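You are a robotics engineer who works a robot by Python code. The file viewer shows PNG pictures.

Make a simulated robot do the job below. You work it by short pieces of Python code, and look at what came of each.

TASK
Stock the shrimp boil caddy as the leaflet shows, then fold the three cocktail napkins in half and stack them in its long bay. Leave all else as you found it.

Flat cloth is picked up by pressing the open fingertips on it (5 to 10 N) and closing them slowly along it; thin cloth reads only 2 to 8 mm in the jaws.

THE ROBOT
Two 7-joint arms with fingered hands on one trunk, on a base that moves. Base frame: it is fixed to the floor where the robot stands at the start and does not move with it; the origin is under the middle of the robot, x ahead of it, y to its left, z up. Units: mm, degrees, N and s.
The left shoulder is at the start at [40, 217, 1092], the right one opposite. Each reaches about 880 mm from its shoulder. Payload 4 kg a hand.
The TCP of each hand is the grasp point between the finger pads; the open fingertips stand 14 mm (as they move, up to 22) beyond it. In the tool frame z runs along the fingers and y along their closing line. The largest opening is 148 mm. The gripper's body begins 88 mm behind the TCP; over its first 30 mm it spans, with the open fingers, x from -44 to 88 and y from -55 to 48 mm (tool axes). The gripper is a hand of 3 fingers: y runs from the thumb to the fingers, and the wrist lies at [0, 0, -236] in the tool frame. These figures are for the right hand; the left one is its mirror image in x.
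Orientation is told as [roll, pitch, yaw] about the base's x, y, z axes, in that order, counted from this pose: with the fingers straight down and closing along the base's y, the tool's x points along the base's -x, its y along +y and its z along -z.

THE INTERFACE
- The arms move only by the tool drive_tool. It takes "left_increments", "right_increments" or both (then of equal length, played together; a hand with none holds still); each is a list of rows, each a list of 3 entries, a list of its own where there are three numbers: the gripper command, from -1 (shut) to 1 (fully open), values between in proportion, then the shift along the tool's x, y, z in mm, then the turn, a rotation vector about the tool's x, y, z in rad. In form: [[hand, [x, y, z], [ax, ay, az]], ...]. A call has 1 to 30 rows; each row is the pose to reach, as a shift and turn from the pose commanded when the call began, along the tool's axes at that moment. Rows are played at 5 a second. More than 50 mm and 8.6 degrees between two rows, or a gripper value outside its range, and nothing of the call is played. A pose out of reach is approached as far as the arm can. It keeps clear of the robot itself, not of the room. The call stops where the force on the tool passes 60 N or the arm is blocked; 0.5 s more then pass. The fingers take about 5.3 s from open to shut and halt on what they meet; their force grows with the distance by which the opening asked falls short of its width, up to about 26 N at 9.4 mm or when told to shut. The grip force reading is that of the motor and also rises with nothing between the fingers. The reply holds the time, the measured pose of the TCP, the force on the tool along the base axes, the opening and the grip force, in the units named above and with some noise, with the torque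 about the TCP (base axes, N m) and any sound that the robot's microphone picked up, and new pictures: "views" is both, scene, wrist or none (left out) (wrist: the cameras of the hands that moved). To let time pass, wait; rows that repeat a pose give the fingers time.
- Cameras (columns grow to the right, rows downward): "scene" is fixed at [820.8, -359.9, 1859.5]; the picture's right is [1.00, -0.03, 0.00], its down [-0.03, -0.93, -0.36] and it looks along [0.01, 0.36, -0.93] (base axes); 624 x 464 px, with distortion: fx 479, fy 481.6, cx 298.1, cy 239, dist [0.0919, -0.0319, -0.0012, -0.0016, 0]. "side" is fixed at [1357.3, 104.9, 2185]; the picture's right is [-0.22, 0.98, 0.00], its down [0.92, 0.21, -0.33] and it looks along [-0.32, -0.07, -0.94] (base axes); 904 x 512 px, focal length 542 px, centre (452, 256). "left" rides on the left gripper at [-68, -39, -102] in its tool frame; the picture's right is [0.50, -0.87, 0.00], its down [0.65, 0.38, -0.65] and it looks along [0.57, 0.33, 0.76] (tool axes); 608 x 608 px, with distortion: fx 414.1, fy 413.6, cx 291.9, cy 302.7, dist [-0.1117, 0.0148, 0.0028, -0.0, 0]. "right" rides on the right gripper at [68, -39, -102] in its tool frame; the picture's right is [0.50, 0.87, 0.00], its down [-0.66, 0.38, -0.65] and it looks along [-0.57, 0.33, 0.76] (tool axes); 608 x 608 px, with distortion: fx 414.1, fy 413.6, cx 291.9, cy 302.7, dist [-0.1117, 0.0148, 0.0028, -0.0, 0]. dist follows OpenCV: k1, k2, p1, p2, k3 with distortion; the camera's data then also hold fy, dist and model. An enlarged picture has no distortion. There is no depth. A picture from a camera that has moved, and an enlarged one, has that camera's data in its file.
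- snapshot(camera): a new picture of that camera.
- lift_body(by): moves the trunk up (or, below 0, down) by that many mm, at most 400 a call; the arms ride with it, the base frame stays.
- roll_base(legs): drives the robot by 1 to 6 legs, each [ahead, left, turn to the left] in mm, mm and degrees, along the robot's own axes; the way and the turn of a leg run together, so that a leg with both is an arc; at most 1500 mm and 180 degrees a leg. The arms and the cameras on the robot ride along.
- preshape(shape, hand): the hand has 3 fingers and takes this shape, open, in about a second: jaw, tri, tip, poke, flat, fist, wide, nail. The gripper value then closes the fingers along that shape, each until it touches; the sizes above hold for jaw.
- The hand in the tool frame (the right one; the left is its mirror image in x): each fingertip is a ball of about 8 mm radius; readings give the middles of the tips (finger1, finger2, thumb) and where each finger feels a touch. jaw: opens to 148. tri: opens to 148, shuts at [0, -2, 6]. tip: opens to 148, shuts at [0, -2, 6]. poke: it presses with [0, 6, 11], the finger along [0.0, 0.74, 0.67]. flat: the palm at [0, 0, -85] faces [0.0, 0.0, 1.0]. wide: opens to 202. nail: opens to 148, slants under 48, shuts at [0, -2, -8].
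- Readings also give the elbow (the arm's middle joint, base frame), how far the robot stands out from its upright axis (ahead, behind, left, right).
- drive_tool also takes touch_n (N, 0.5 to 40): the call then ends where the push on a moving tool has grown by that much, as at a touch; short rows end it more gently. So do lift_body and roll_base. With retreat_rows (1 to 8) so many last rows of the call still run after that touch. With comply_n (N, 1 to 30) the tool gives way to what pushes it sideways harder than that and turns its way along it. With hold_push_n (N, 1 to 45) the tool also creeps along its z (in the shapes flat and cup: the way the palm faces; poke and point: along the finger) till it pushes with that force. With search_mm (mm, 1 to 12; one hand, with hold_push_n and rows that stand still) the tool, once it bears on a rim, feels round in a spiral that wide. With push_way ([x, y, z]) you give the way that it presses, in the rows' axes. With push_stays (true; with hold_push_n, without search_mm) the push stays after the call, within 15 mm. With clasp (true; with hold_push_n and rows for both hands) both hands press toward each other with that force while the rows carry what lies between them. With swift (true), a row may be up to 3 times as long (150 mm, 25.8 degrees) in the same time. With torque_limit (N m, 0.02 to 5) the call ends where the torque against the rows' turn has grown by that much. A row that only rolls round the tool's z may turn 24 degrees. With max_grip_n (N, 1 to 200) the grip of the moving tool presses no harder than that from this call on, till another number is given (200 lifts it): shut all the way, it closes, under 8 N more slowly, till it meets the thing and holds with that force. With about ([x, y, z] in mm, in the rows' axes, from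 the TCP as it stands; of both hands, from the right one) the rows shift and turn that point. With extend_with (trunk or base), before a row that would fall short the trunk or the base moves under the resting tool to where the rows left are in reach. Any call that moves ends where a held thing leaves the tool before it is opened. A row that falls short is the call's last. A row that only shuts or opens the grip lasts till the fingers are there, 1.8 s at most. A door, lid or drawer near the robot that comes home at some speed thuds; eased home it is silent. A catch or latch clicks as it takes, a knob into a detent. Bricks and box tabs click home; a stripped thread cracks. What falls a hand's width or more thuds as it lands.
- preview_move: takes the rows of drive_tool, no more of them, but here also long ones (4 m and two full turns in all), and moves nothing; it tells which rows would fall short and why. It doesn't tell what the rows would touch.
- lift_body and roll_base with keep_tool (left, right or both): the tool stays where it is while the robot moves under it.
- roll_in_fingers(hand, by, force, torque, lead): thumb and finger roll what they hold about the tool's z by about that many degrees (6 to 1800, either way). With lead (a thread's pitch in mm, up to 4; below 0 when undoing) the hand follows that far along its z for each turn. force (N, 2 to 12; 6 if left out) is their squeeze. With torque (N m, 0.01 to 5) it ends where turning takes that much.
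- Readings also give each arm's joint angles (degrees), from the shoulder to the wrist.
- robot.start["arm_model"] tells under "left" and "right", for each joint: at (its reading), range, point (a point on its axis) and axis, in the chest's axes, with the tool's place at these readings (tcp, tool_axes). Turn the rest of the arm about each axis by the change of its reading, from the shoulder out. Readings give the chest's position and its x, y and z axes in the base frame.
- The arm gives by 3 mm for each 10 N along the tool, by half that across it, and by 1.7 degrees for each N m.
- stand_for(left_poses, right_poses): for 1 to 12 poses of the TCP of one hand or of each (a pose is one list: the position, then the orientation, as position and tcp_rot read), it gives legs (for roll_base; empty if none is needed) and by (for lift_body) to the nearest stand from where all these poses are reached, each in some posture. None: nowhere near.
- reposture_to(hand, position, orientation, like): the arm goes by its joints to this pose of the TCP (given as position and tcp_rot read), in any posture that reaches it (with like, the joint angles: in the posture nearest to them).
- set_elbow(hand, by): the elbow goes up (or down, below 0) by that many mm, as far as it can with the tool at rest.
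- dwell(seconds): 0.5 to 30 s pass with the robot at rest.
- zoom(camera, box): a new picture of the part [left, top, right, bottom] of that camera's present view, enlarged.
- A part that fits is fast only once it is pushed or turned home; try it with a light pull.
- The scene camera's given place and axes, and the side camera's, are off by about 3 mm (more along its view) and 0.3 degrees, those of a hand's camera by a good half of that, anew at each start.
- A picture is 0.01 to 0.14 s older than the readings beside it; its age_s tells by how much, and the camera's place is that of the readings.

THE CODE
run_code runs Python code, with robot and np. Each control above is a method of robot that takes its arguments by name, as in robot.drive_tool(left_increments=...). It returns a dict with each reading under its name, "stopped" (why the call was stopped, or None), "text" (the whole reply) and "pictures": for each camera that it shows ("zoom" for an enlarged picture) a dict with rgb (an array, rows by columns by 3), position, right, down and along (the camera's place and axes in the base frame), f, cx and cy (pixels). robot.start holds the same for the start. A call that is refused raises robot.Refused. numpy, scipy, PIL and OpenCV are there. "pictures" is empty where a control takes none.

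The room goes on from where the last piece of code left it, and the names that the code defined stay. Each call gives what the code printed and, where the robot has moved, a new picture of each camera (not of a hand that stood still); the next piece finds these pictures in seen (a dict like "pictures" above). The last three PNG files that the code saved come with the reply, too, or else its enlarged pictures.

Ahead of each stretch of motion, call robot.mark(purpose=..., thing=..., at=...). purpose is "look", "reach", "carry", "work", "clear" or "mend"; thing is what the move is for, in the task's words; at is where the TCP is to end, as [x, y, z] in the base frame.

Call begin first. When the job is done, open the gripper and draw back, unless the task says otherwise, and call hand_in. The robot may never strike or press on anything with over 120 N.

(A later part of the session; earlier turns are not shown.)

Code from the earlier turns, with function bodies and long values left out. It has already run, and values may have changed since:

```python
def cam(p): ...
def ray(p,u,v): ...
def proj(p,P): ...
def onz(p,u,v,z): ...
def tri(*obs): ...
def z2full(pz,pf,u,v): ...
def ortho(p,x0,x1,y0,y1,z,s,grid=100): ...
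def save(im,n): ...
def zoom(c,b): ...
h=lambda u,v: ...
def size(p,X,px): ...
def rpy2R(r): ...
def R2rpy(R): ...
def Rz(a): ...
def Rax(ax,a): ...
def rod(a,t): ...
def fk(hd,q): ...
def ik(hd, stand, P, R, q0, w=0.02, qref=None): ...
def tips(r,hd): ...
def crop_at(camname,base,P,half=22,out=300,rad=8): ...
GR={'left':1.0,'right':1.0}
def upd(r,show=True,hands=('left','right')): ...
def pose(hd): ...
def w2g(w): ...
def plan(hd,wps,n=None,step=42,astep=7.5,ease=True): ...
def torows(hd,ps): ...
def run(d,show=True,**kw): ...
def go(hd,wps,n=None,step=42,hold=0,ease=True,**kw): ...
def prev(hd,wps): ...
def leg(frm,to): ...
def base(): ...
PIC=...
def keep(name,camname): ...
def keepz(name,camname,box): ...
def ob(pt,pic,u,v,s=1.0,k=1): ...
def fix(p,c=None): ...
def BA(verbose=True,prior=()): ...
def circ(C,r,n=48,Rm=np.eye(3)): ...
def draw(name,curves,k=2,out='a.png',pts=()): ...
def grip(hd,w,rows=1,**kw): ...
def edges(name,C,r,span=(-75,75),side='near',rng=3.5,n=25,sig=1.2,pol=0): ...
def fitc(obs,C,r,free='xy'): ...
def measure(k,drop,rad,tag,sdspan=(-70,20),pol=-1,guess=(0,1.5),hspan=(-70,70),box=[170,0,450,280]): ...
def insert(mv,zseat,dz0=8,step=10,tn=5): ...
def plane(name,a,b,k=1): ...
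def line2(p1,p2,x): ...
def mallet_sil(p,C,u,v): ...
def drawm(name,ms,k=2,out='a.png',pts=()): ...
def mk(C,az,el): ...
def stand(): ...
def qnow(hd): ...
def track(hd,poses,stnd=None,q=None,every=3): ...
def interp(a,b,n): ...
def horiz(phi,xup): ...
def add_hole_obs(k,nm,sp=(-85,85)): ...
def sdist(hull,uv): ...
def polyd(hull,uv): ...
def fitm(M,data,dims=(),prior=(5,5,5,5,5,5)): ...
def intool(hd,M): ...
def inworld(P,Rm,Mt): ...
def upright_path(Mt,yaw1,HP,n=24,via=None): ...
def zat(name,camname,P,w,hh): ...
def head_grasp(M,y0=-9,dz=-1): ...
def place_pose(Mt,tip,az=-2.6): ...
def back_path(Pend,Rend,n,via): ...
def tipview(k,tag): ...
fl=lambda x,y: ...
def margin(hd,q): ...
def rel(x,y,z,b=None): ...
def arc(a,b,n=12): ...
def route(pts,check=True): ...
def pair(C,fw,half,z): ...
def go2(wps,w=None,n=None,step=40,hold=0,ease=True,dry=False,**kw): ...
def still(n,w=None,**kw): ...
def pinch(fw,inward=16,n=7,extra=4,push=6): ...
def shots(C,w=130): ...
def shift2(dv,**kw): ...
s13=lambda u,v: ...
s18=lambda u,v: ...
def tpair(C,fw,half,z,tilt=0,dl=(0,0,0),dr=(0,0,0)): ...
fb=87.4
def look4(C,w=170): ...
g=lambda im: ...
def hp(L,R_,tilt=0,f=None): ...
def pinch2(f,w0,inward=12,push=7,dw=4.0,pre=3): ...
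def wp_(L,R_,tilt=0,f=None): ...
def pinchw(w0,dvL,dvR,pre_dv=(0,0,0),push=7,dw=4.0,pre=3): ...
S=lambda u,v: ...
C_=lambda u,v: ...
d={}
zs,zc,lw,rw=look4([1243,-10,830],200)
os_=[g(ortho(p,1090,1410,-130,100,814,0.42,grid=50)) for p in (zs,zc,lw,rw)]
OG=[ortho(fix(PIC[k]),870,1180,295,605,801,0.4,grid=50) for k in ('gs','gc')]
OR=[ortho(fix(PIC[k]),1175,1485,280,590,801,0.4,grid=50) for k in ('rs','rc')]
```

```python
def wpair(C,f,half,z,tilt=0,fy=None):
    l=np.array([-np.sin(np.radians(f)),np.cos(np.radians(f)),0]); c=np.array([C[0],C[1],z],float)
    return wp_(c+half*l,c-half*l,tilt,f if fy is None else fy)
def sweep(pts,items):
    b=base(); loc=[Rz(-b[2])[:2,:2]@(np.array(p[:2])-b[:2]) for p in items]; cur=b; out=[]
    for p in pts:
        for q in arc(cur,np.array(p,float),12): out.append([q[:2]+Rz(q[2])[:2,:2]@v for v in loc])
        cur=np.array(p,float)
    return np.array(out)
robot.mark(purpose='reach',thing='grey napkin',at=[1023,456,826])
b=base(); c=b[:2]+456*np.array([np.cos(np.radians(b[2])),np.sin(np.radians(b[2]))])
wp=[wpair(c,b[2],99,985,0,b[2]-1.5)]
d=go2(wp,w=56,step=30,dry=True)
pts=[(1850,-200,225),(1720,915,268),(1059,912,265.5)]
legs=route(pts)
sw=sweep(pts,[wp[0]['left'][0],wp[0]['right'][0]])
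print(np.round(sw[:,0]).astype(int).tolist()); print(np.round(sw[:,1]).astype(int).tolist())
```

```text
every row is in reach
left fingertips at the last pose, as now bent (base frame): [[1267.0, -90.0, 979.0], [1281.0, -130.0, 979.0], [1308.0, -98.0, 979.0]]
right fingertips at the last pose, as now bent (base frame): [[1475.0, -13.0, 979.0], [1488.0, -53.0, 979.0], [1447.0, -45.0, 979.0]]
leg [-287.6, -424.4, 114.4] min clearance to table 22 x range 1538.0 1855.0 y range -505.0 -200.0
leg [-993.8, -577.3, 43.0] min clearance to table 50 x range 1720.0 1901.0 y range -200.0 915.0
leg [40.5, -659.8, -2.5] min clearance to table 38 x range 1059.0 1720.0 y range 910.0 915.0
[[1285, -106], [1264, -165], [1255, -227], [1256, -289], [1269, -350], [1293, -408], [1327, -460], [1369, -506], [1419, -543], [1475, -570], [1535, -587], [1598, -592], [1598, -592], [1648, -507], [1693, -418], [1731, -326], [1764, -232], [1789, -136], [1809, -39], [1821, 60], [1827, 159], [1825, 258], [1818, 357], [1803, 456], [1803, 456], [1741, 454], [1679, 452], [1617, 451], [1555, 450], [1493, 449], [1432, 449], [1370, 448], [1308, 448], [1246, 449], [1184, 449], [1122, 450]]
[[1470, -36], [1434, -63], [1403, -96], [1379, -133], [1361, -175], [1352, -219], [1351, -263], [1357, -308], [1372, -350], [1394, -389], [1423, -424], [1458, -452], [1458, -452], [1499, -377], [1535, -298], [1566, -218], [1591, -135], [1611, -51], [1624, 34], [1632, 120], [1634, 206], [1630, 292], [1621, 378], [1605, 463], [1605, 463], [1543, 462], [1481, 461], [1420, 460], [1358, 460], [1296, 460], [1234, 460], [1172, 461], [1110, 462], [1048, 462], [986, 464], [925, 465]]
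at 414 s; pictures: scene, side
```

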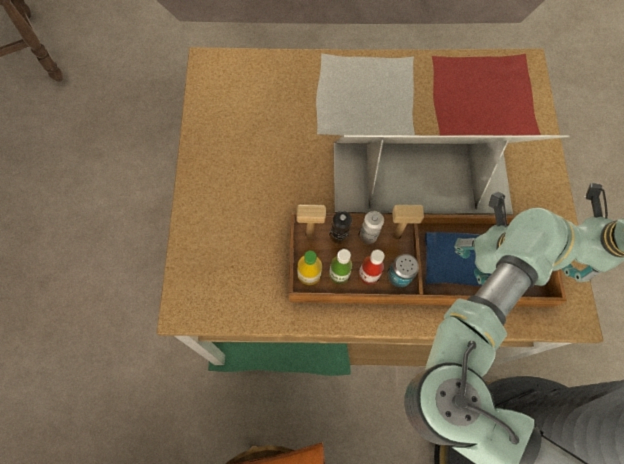

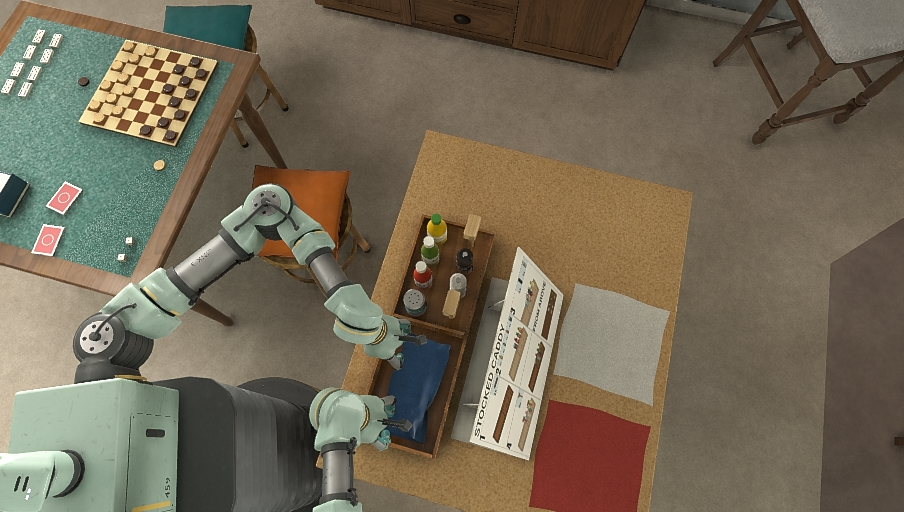

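```python
r=go2(wp,w=56,step=30)
legs=route(pts,check=False)
r=upd(robot.roll_base(legs=legs)); print(r.get('cut short'))
zs,zc,lw,rw=look4([1025,450,820],200)
os_=[ortho(p,870,1180,295,605,801,0.42,grid=50) for p in (lw,rw)]
save(np.hstack(os_),'c.png')
```

```text
t 416.3 stopped: None base [1537.8, -498.1, 110.6] chest z 1200.2
  left [1285.4, -105.8, 984.9] [0.0, 0.1, 109.3] F [-0.2, 0.0, -0.5] w 55.2 0.1 q [96, 29, -93, 109, -120, 106, -46]
  right [1470.8, -36.4, 985.5] [0.2, -0.1, -71.0] F [0.1, 0.7, -0.2] w 55.0 0.0 q [108, 26, -111, 109, -104, 87, -36]
t 430.4 stopped: None base [1075.9, 890.0, -93.8] chest z 1200.2
  left [1147.3, 427.1, 985.0] [-0.1, 0.1, -95.1] F [-0.4, 0.3, 0.0] w 55.2 0.0 q [96, 29, -93, 109, -120, 106, -46]
  right [950.3, 441.3, 985.7] [0.2, -0.2, 84.6] F [-0.8, -0.6, 0.0] w 55.0 0.1 q [108, 26, -111, 109, -104, 87, -36]
leg 1, 2
at 430 s; pictures: scene, right, left, side, a.png, b.png, c.png
```

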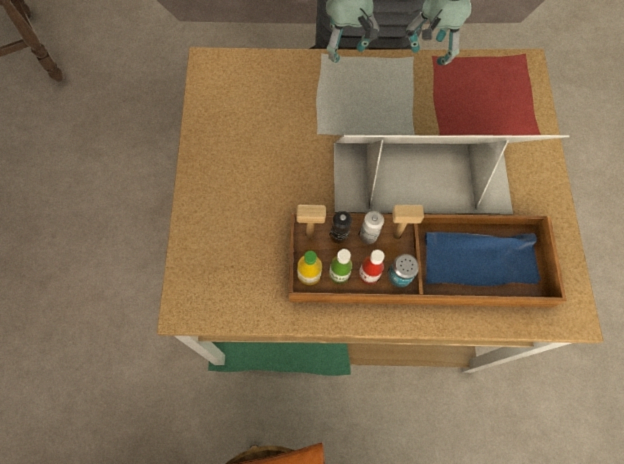

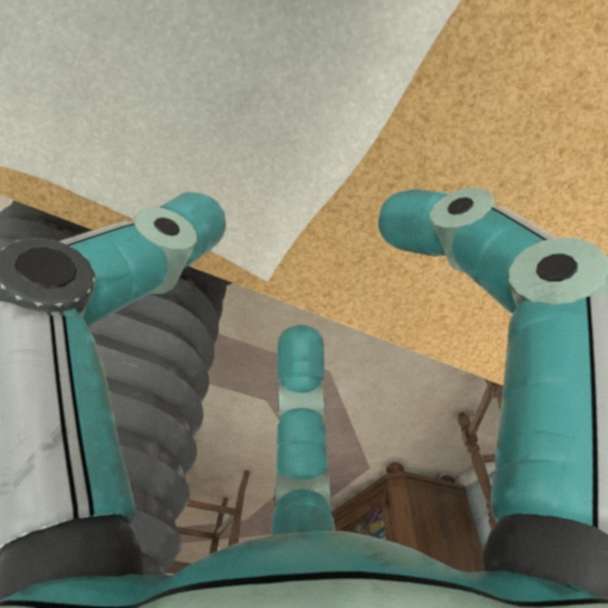

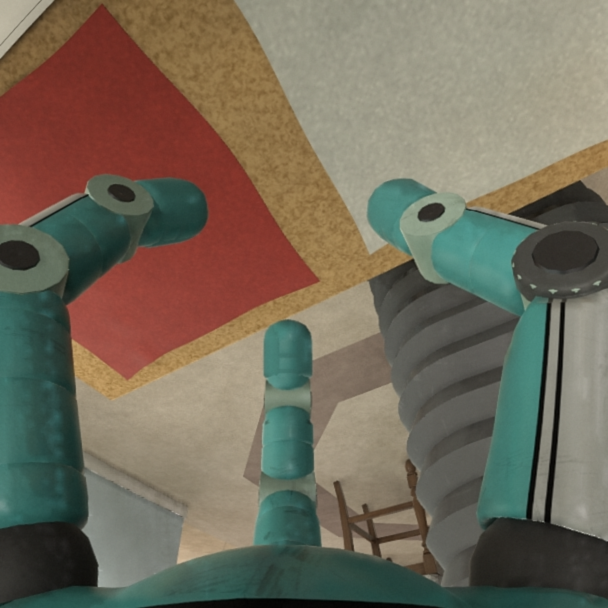

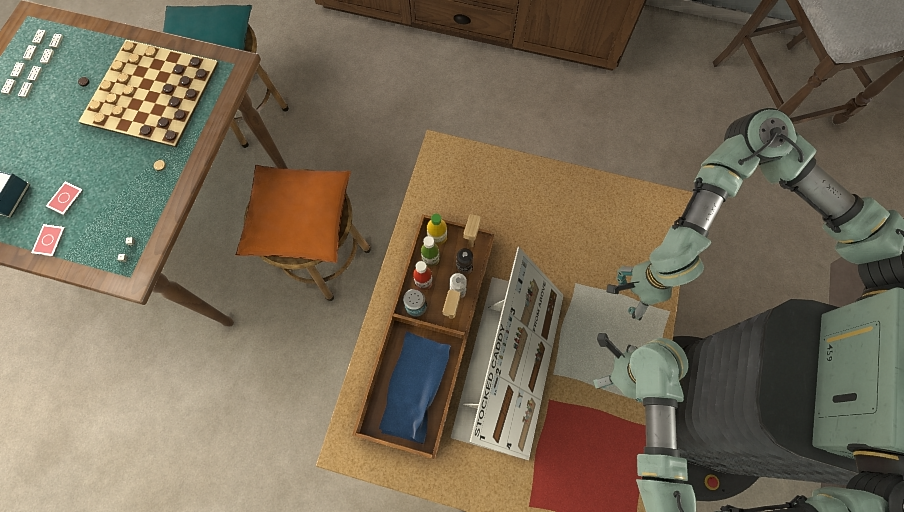

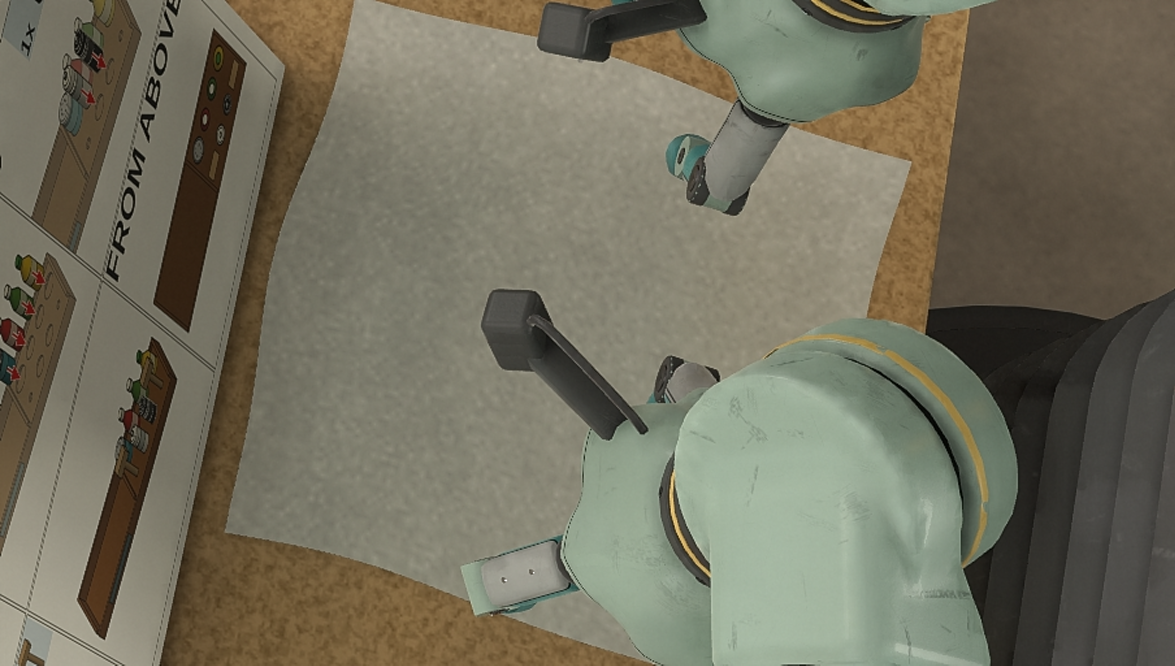

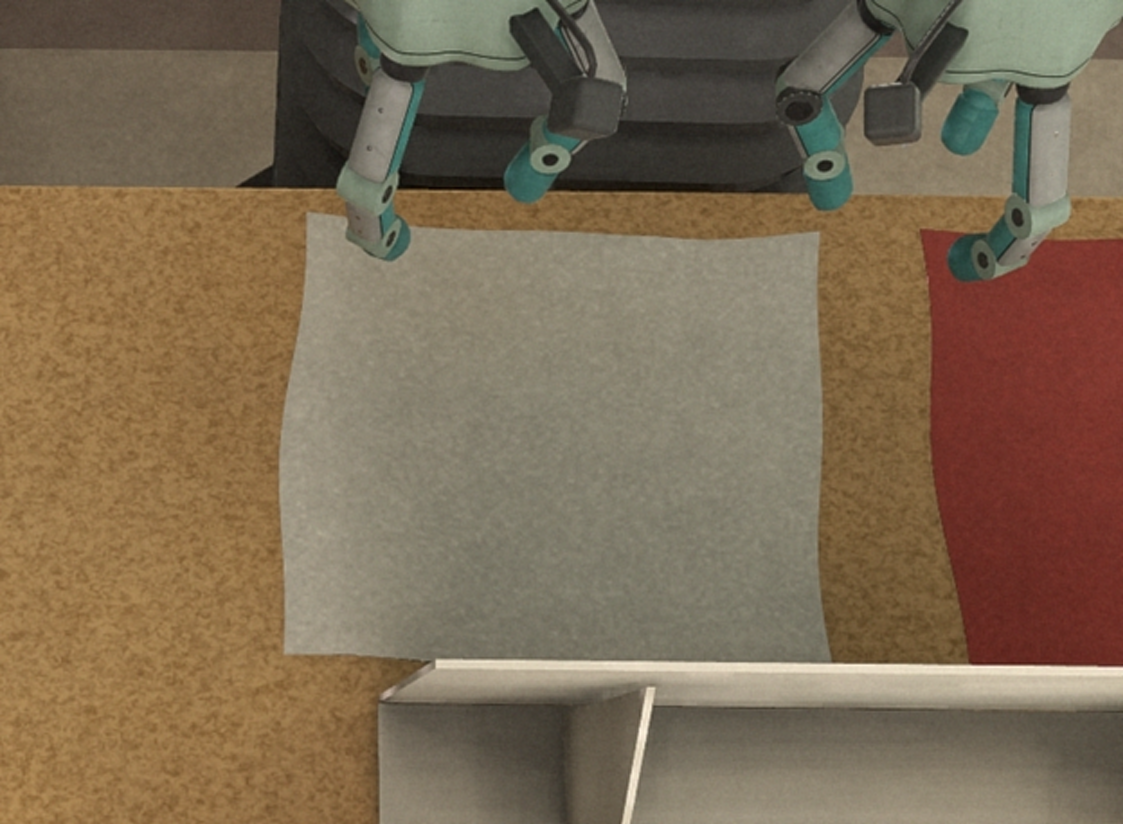

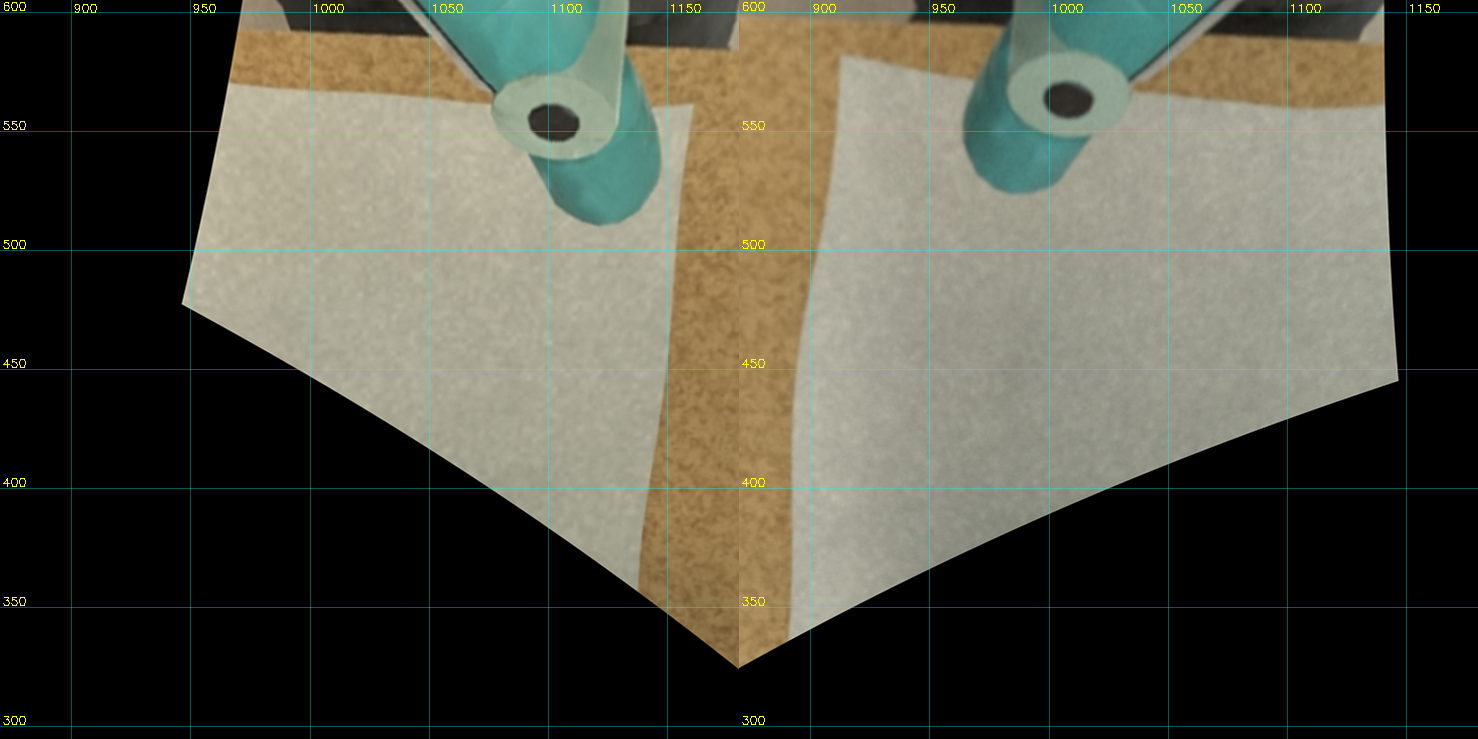

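```python
fg=-96
L0,R0=(1122,447),(924.5,462)
wp=[wp_((1128,442,890),(931,457,890),0,fg),wp_((*L0,826),(*R0,826),0,fg)]
d=go2(wp,step=32,dry=True)
r=go2(wp,step=32)
r=go2([wp_((*L0,811),(*R0,811),0,fg)],n=4,ease=False,touch_n=3)
keep('lw','left'); keep('rw','right'); lw,rw=fix(PIC['lw']),fix(PIC['rw'])
os_=[ortho(p,870,1180,295,605,801,0.42,grid=50) for p in (lw,rw)]
save(np.hstack(os_),'c.png')
```

```text
Traceback (most recent call last):
  File "code121", line 4, in <module>
    wp=[wp_((1128,442,890),(931,457,890),0,fg),wp_((*L0,826),(*R0,826),0,fg)]
        ~~~^^^^^^^^^^^^^^^^^^^^^^^^^^^^^^^^^^^
  File "code104", line 5, in wp_
    return {'left':(np.array(L,float),Rt@rpy2R([0,0,f])),'right':(np.array(R_,float),Rt@rpy2R([0,0,f+180]))}
                                         ~~~~~^^^^^^^^^
  File "code9", line 6, in rpy2R
    def rpy2R(r): return Rot.from_euler('xyz',r,degrees=True).as_matrix()@R0
                         ~~~~~~~~~~~~~~~~~~~~~~~~~~~~~~~~~~~~~~~~~~~~~~~~^~~
ValueError: matmul: Input operand 1 has a mismatch in its core dimension 0, with gufunc signature (n?,k),(k,m?)->(n?,m?) (size 2 is different from 3)
at 430 s; pictures: none, as the robot has not moved
```

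```python
R0=np.diag([-1.,1,-1])
print(pose('left')[1].round(2), rpy2R([0,0,-95.1]).round(2))
pL,pR=(1122,447),(924.5,462)
wp=[wp_((1128,442,890),(931,457,890),0,fg),wp_((*pL,826),(*pR,826),0,fg)]
d=go2(wp,step=32,dry=True)
assert len(d['left'])<12
r=go2(wp,step=32)
r=go2([wp_((*pL,811),(*pR,811),0,fg)],n=4,ease=False,touch_n=3)
keep('lw','left'); keep('rw','right'); lw,rw=fix(PIC['lw']),fix(PIC['rw'])
os_=[ortho(p,870,1180,295,605,801,0.42,grid=50) for p in (lw,rw)]
save(np.hstack(os_),'c.png')
```

```text
[[ 0.1  1.  -0. ]
 [ 1.  -0.1  0. ]
 [ 0.  -0.  -1. ]] [[ 0.1  1.   0. ]
 [ 1.  -0.1  0. ]
 [ 0.   0.  -1. ]]
every row is in reach
left fingertips at the last pose, as now bent (base frame): [[1137.0, 414.0, 820.0], [1143.0, 476.0, 820.0], [1086.0, 451.0, 820.0]]
right fingertips at the last pose, as now bent (base frame): [[903.0, 433.0, 820.0], [910.0, 495.0, 819.0], [960.0, 458.0, 820.0]]
t 432.9 stopped: None base [1075.8, 890.0, -93.8] chest z 1200.2
  left [1120.7, 447.0, 825.5] [0.1, -0.2, -96.0] F [0.1, 0.3, 0.8] w 55.2 0.1 q [79, 24, -101, 106, -133, 94, -36]
  right [923.0, 462.4, 825.6] [0.1, 0.0, 84.1] F [-0.2, -0.7, 0.5] w 55.0 0.1 q [91, 28, -118, 110, -120, 75, -25]
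t 434.4 stopped: stopped in row 4 (right hand): the force on the tool changed by as much as was asked; the commanded pose now lies on the row's line, as far along as the tool got base [1075.8, 890.0, -93.8] chest z 1200.1
  left [1123.0, 446.1, 815.6] [0.3, 0.3, -95.9] F [0.4, 0.2, 1.5] w 55.9 0.0 q [78, 24, -101, 104, -133, 93, -37]
  right [925.4, 461.2, 815.7] [0.3, 0.0, 84.1] F [-0.9, -0.5, 2.2] w 55.7 0.1 q [90, 28, -119, 108, -121, 74, -25]
at 434 s; pictures: scene, right, left, side, c.png
```

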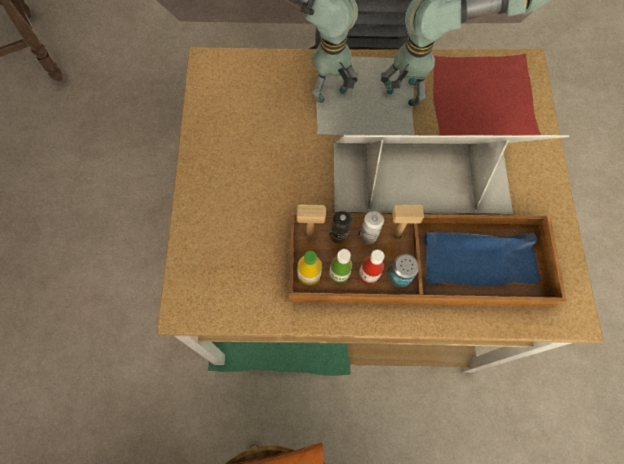

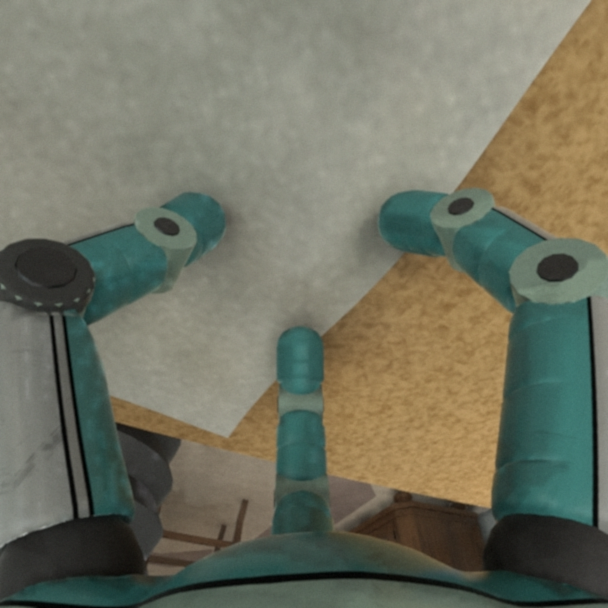

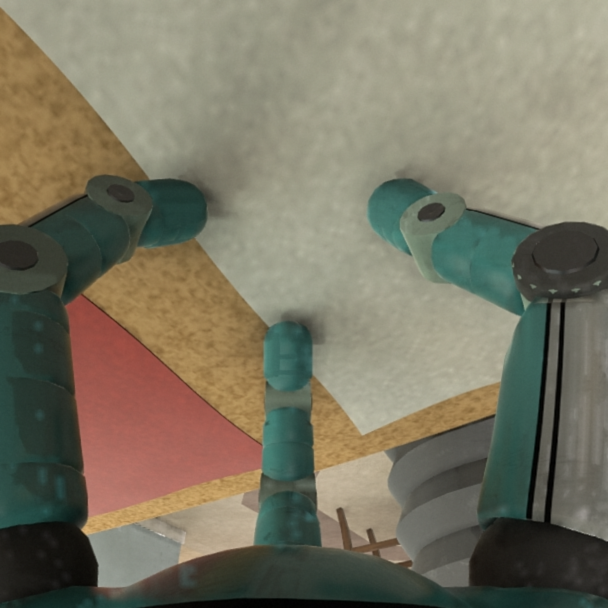

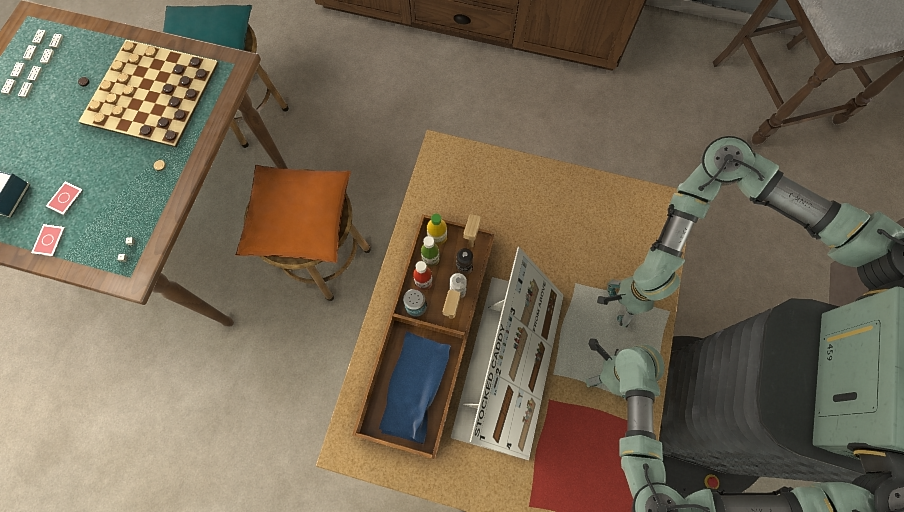

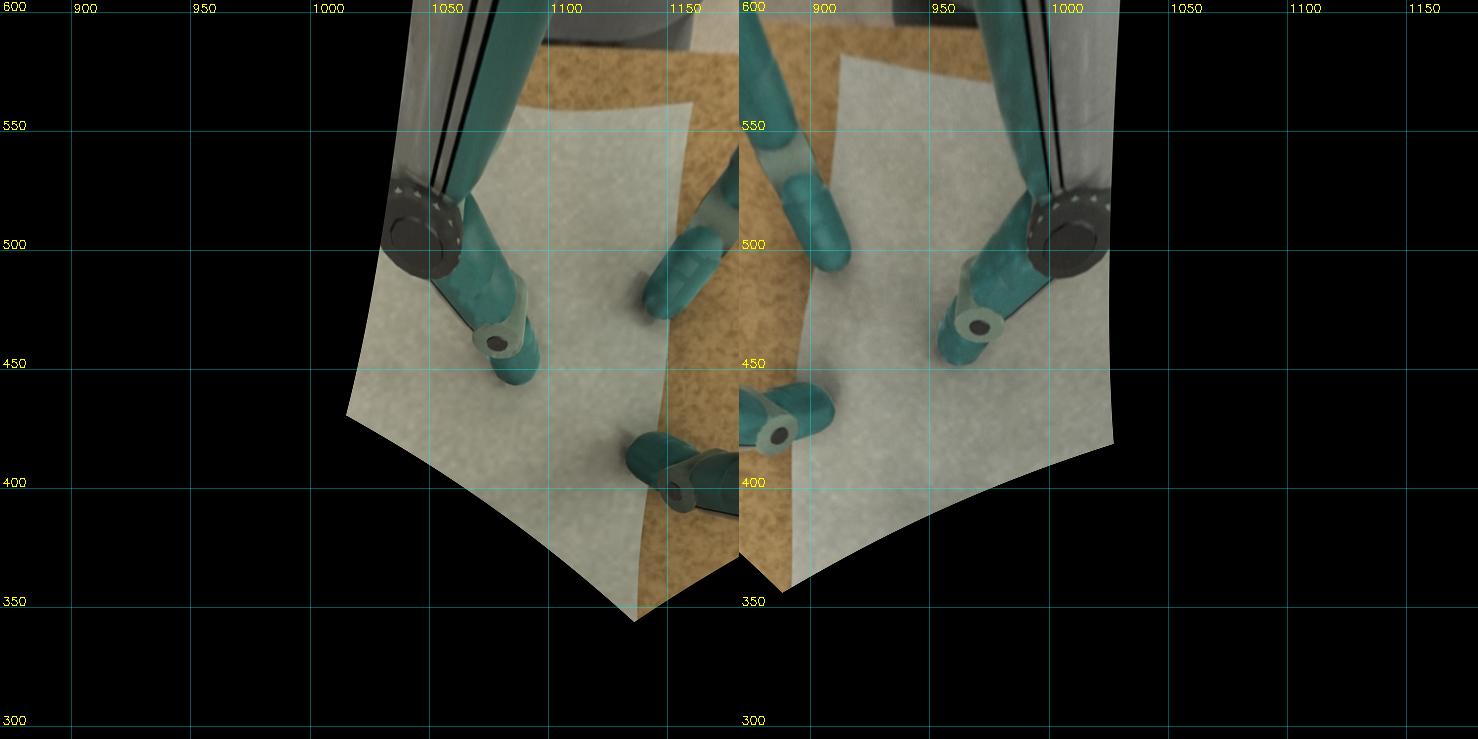

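```python
robot.mark(purpose='work',thing='grey napkin (pinch its middle line and fold it)',at=[1024,454,845])
l=np.array([-np.sin(np.radians(-94.5)),np.cos(np.radians(-94.5)),0])
r=pinchw(56,-10*l,10*l,push=8.5,dw=3.5)
r=shift2([(0,0,10),(0,0,32)],step=10,hold=1); print(r['left_fingertips'],r['right_fingertips'])
zs,zc,lw,rw=look4([1025,450,820],170)
```

```text
t 443.1 stopped: None base [1075.8, 890.0, -93.8] chest z 1200.3
  left [1112.8, 447.9, 811.3] [0.1, 0.1, -95.9] F [1.1, 0.0, 8.8] w 15.6 26.6 q [77, 22, -101, 103, -133, 92, -36]
  right [934.6, 460.6, 811.5] [-0.2, 0.2, 84.0] F [-2.6, -0.1, 8.9] w 15.9 25.5 q [89, 26, -118, 107, -122, 74, -25]
  tips [[-7.7, 3.3, 2.2], [5.6, 1.9, 0.3], [-0.1, -7.2, 1.4]] [[6.8, -0.1, 1.4], [-7.7, 4.9, 1.9], [0.3, -8.0, 2.1]]
t 444.7 stopped: None base [1075.9, 889.9, -93.8] chest z 1200.2
  left [1113.3, 448.4, 839.9] [0.1, 0.2, -95.9] F [-0.5, -0.1, -0.4] w 15.6 26.3 q [80, 23, -100, 106, -131, 95, -36]
  right [935.5, 460.1, 840.6] [-0.2, 0.1, 84.1] F [-0.6, -0.6, -0.4] w 15.4 26.1 q [92, 27, -117, 110, -119, 76, -25]
[[-7.7, 3.3, 2.2], [5.6, 1.9, 0.3], [-0.1, -7.2, 1.4]] [[7.3, -0.7, 0.4], [-7.6, 4.2, 1.8], [0.3, -8.0, 2.1]]
at 445 s; pictures: scene, right, left, side, a.png, b.png
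```

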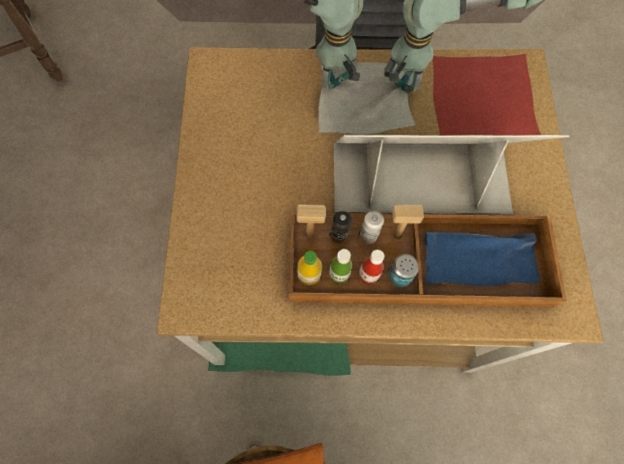

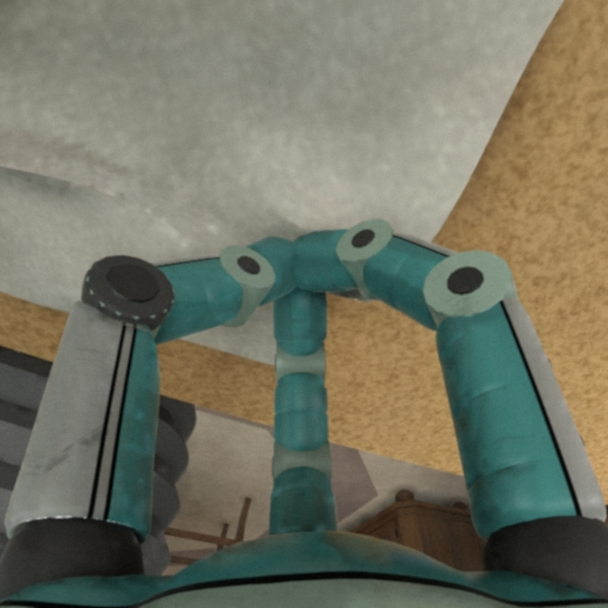

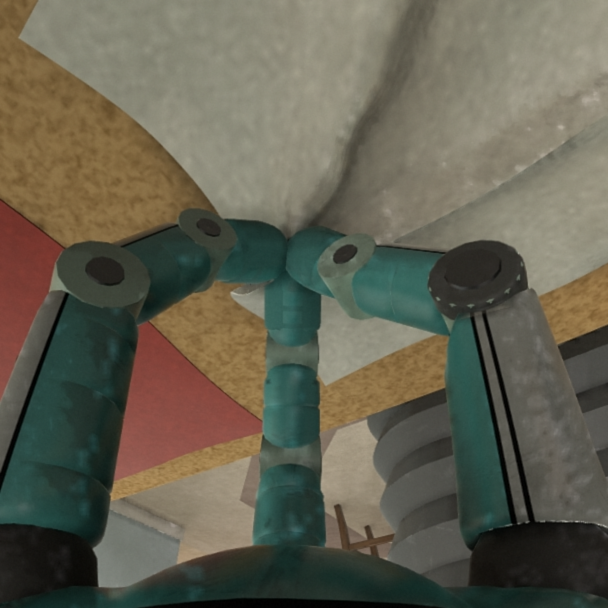

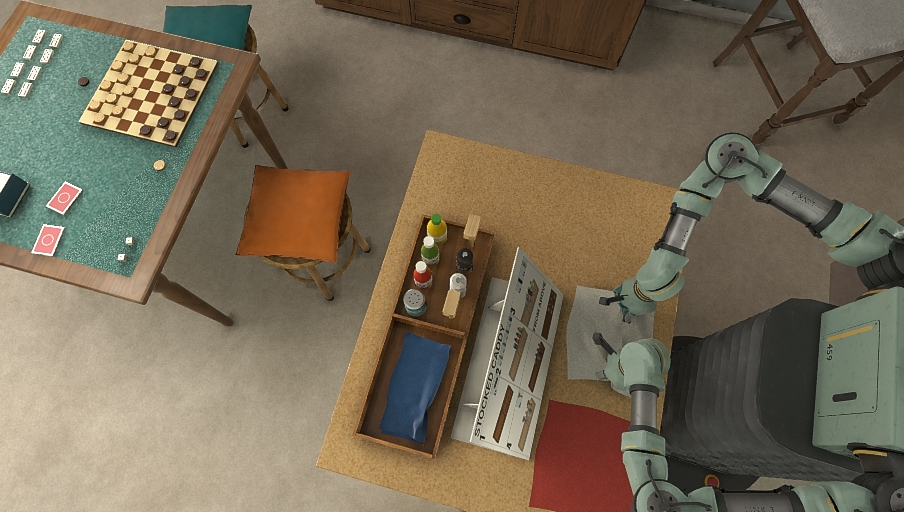

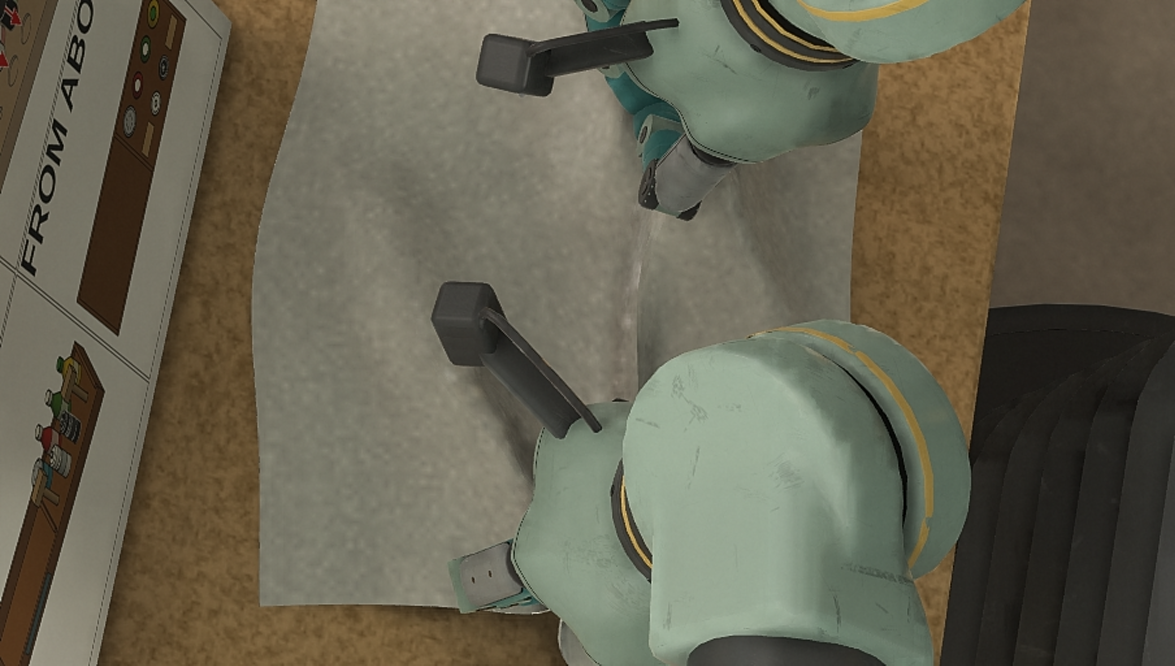

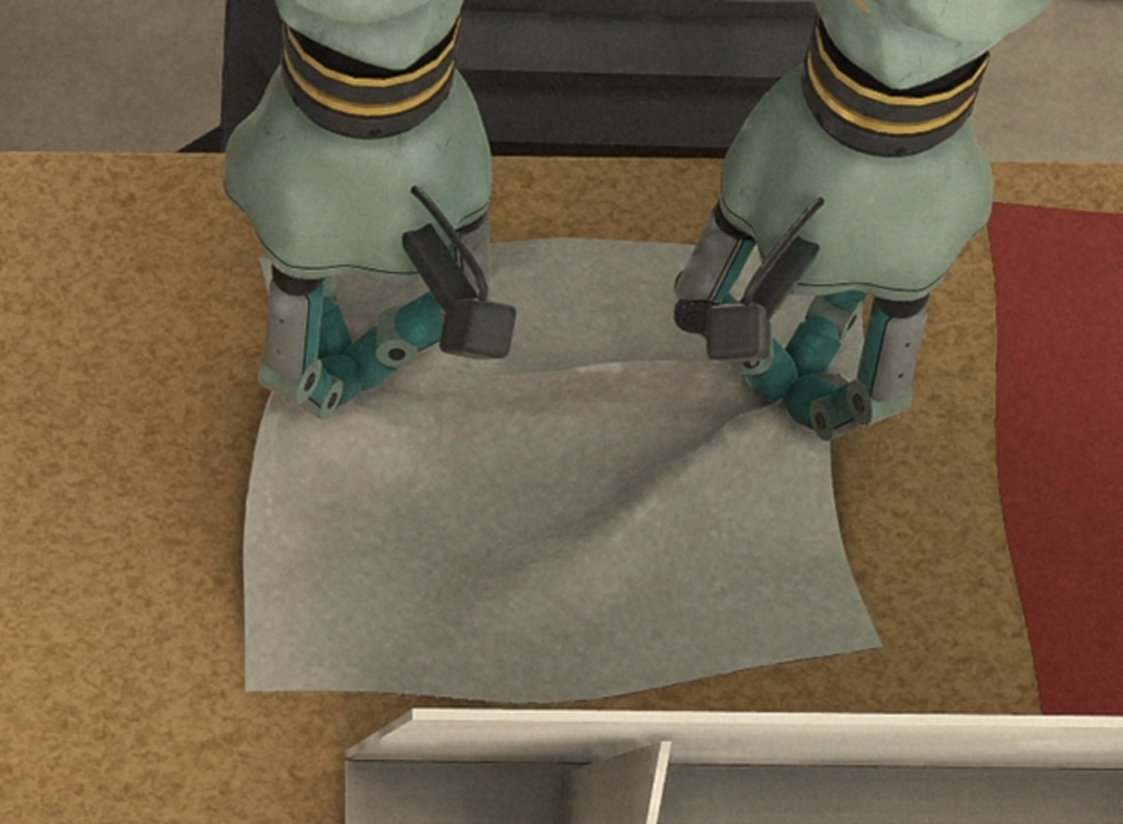

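```python
def relpair(b,ahead,left,df,half,z):
    c=b[:2]+Rz(b[2])[:2,:2]@np.array([ahead,left]); return wpair(c,b[2]+df,half,z)
robot.mark(purpose='work',thing='grey napkin (fold)',at=[1217,468,1008])
wp=[wpair((1026,455),-94.5,91,925),wpair((1070,458),-100,93,995),relpair(base(),412,169,-23.2,93,1008)]
d=go2(wp,step=24,dry=True)
r=go2(wp,step=24,hold=2); print(r['left_fingertips'],r['right_fingertips'])
zs,zc,lw,rw=look4([1217,468,930],180)
```

```text
every row is in reach
left fingertips at the last pose, as now bent (base frame): [[1300.0, 416.0, 1006.0], [1304.0, 429.0, 1007.0], [1293.0, 428.0, 1006.0]]
right fingertips at the last pose, as now bent (base frame): [[1132.0, 503.0, 1006.0], [1135.0, 519.0, 1005.0], [1142.0, 506.0, 1005.0]]
t 449.0 stopped: None base [1075.8, 890.0, -93.8] chest z 1200.2
  left [1300.9, 425.1, 1007.6] [0.0, 0.3, -116.8] F [-0.8, 0.3, 0.3] w 15.4 26.0 q [105, 51, -102, 114, -114, 104, -84]
  right [1135.6, 509.6, 1007.4] [0.3, -0.2, 63.1] F [-0.7, -1.2, 0.3] w 15.4 26.7 q [106, 1, -99, 104, -104, 93, 6]
[[-8.6, 3.0, 2.9], [5.7, 1.0, 0.9], [-0.1, -7.2, 1.4]] [[7.3, -0.7, 0.4], [-7.6, 4.2, 1.8], [0.3, -8.0, 2.1]]
at 451 s; pictures: scene, right, left, side, a.png, b.png
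```

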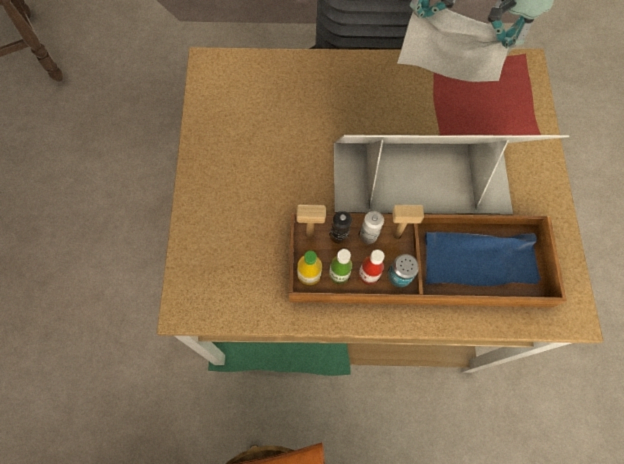

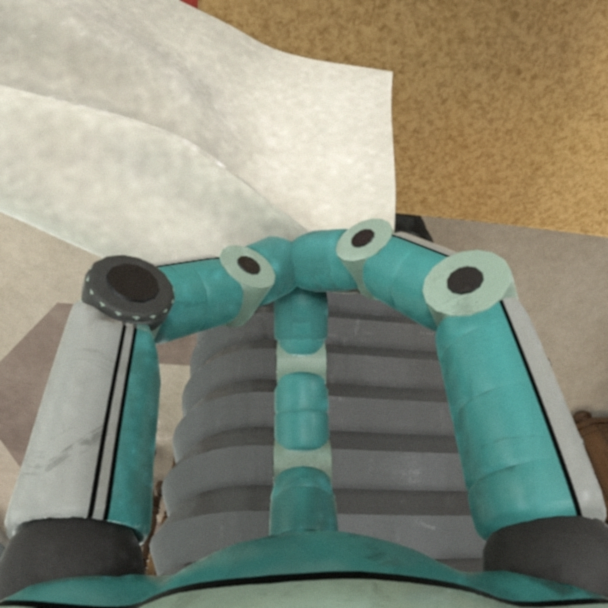

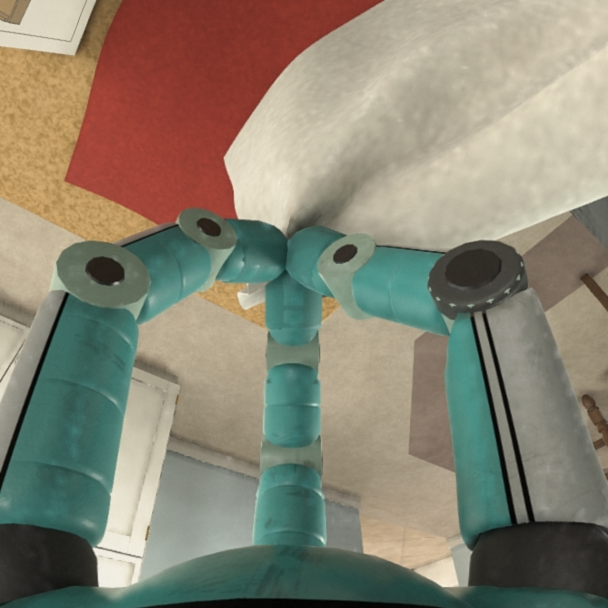

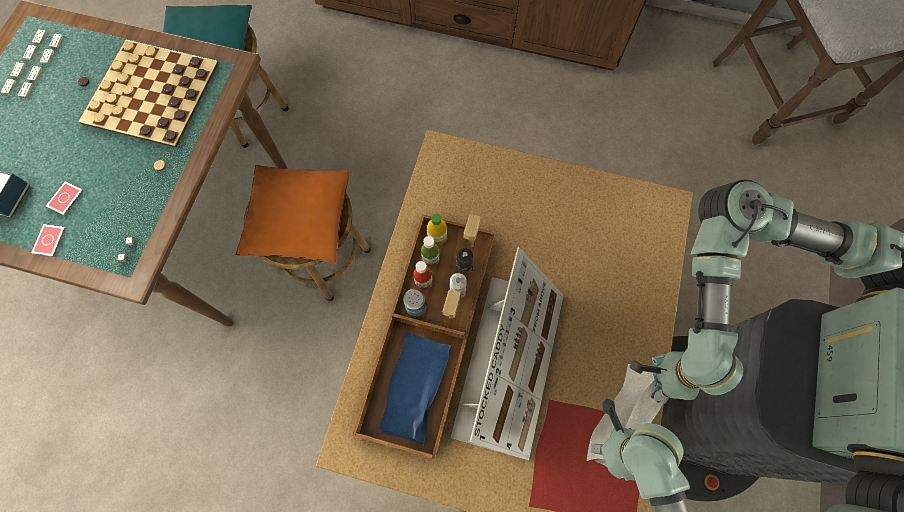

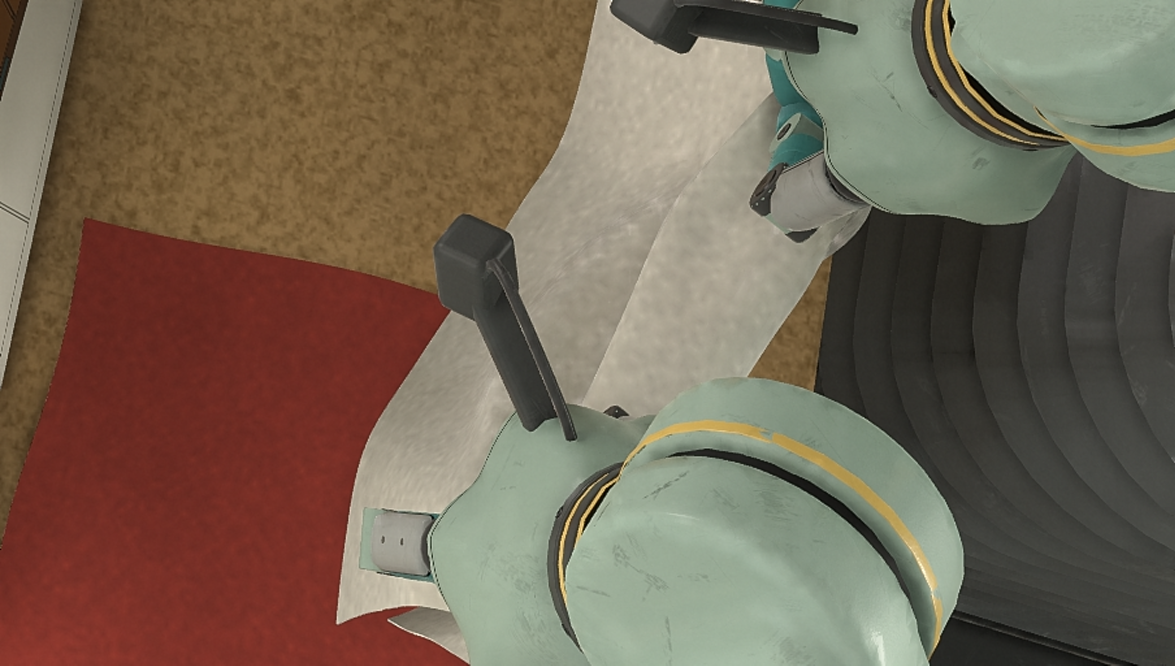

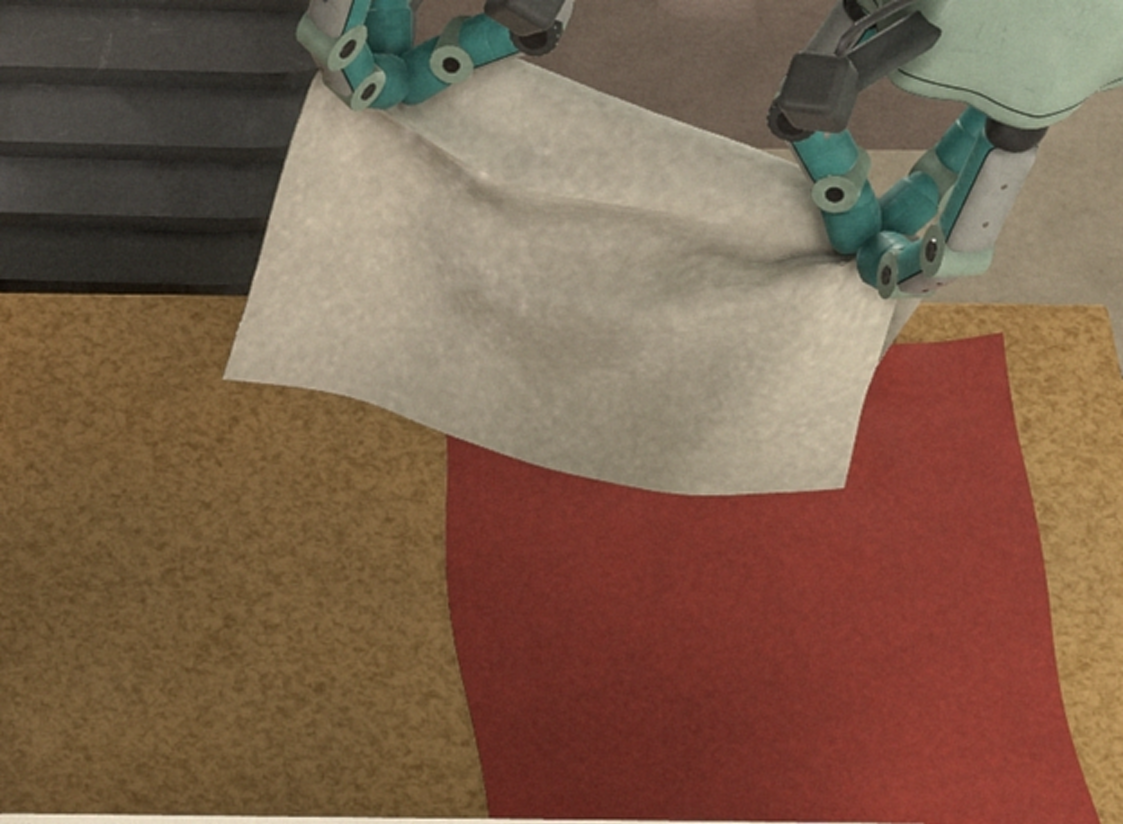

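```python
pts=[(1730,915,-93),(1855,-200,-135),(1532,-510,-249)]
legs=route(pts)
sw=sweep(pts,[pose('left')[0],pose('right')[0]])
print(np.round(sw[12:,0]).astype(int).tolist()); print(np.round(sw[12:,1]).astype(int).tolist())
robot.mark(purpose='carry',thing='grey napkin',at=[1230,-185,1008])
r=upd(robot.roll_base(legs=legs)); print(r.get('cut short'))
zs,zc,lw,rw=look4([1243,-120,880],200)
```

```text
leg [-63.8, 651.6, 0.8] min clearance to table 17 x range 1076.0 1730.0 y range 890.0 915.0
leg [989.8, 580.6, -42.0] min clearance to table 57 x range 1730.0 1905.0 y range -200.0 915.0
leg [298.3, 439.3, -114.0] min clearance to table 33 x range 1532.0 1860.0 y range -517.0 -200.0
[[1962, 453], [1975, 345], [1982, 236], [1981, 126], [1972, 17], [1957, -91], [1934, -198], [1905, -304], [1868, -407], [1825, -507], [1775, -604], [1718, -698], [1718, -698], [1636, -713], [1551, -713], [1469, -698], [1390, -669], [1318, -625], [1255, -570], [1203, -504], [1164, -430], [1138, -350], [1128, -266], [1133, -182]]
[[1795, 535], [1815, 438], [1827, 339], [1834, 240], [1833, 140], [1827, 41], [1813, -58], [1793, -155], [1766, -251], [1734, -345], [1694, -437], [1649, -526], [1649, -526], [1599, -531], [1548, -528], [1499, -515], [1453, -494], [1411, -465], [1376, -429], [1347, -387], [1326, -340], [1315, -291], [1312, -240], [1318, -190]]
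t 465.7 stopped: None base [1531.3, -499.6, 111.6] chest z 1200.2
  left [1131.1, -173.9, 1008.3] [0.0, 0.0, 88.3] F [-0.7, 0.0, -0.2] w 15.2 26.2 q [105, 51, -102, 114, -114, 104, -84]
  right [1316.9, -179.7, 1007.8] [0.3, -0.1, -91.4] F [0.4, 1.1, 0.2] w 14.0 25.8 q [106, 1, -99, 104, -104, 93, 6]
leg 2, 3
at 467 s; pictures: scene, right, left, side, a.png, b.png
```

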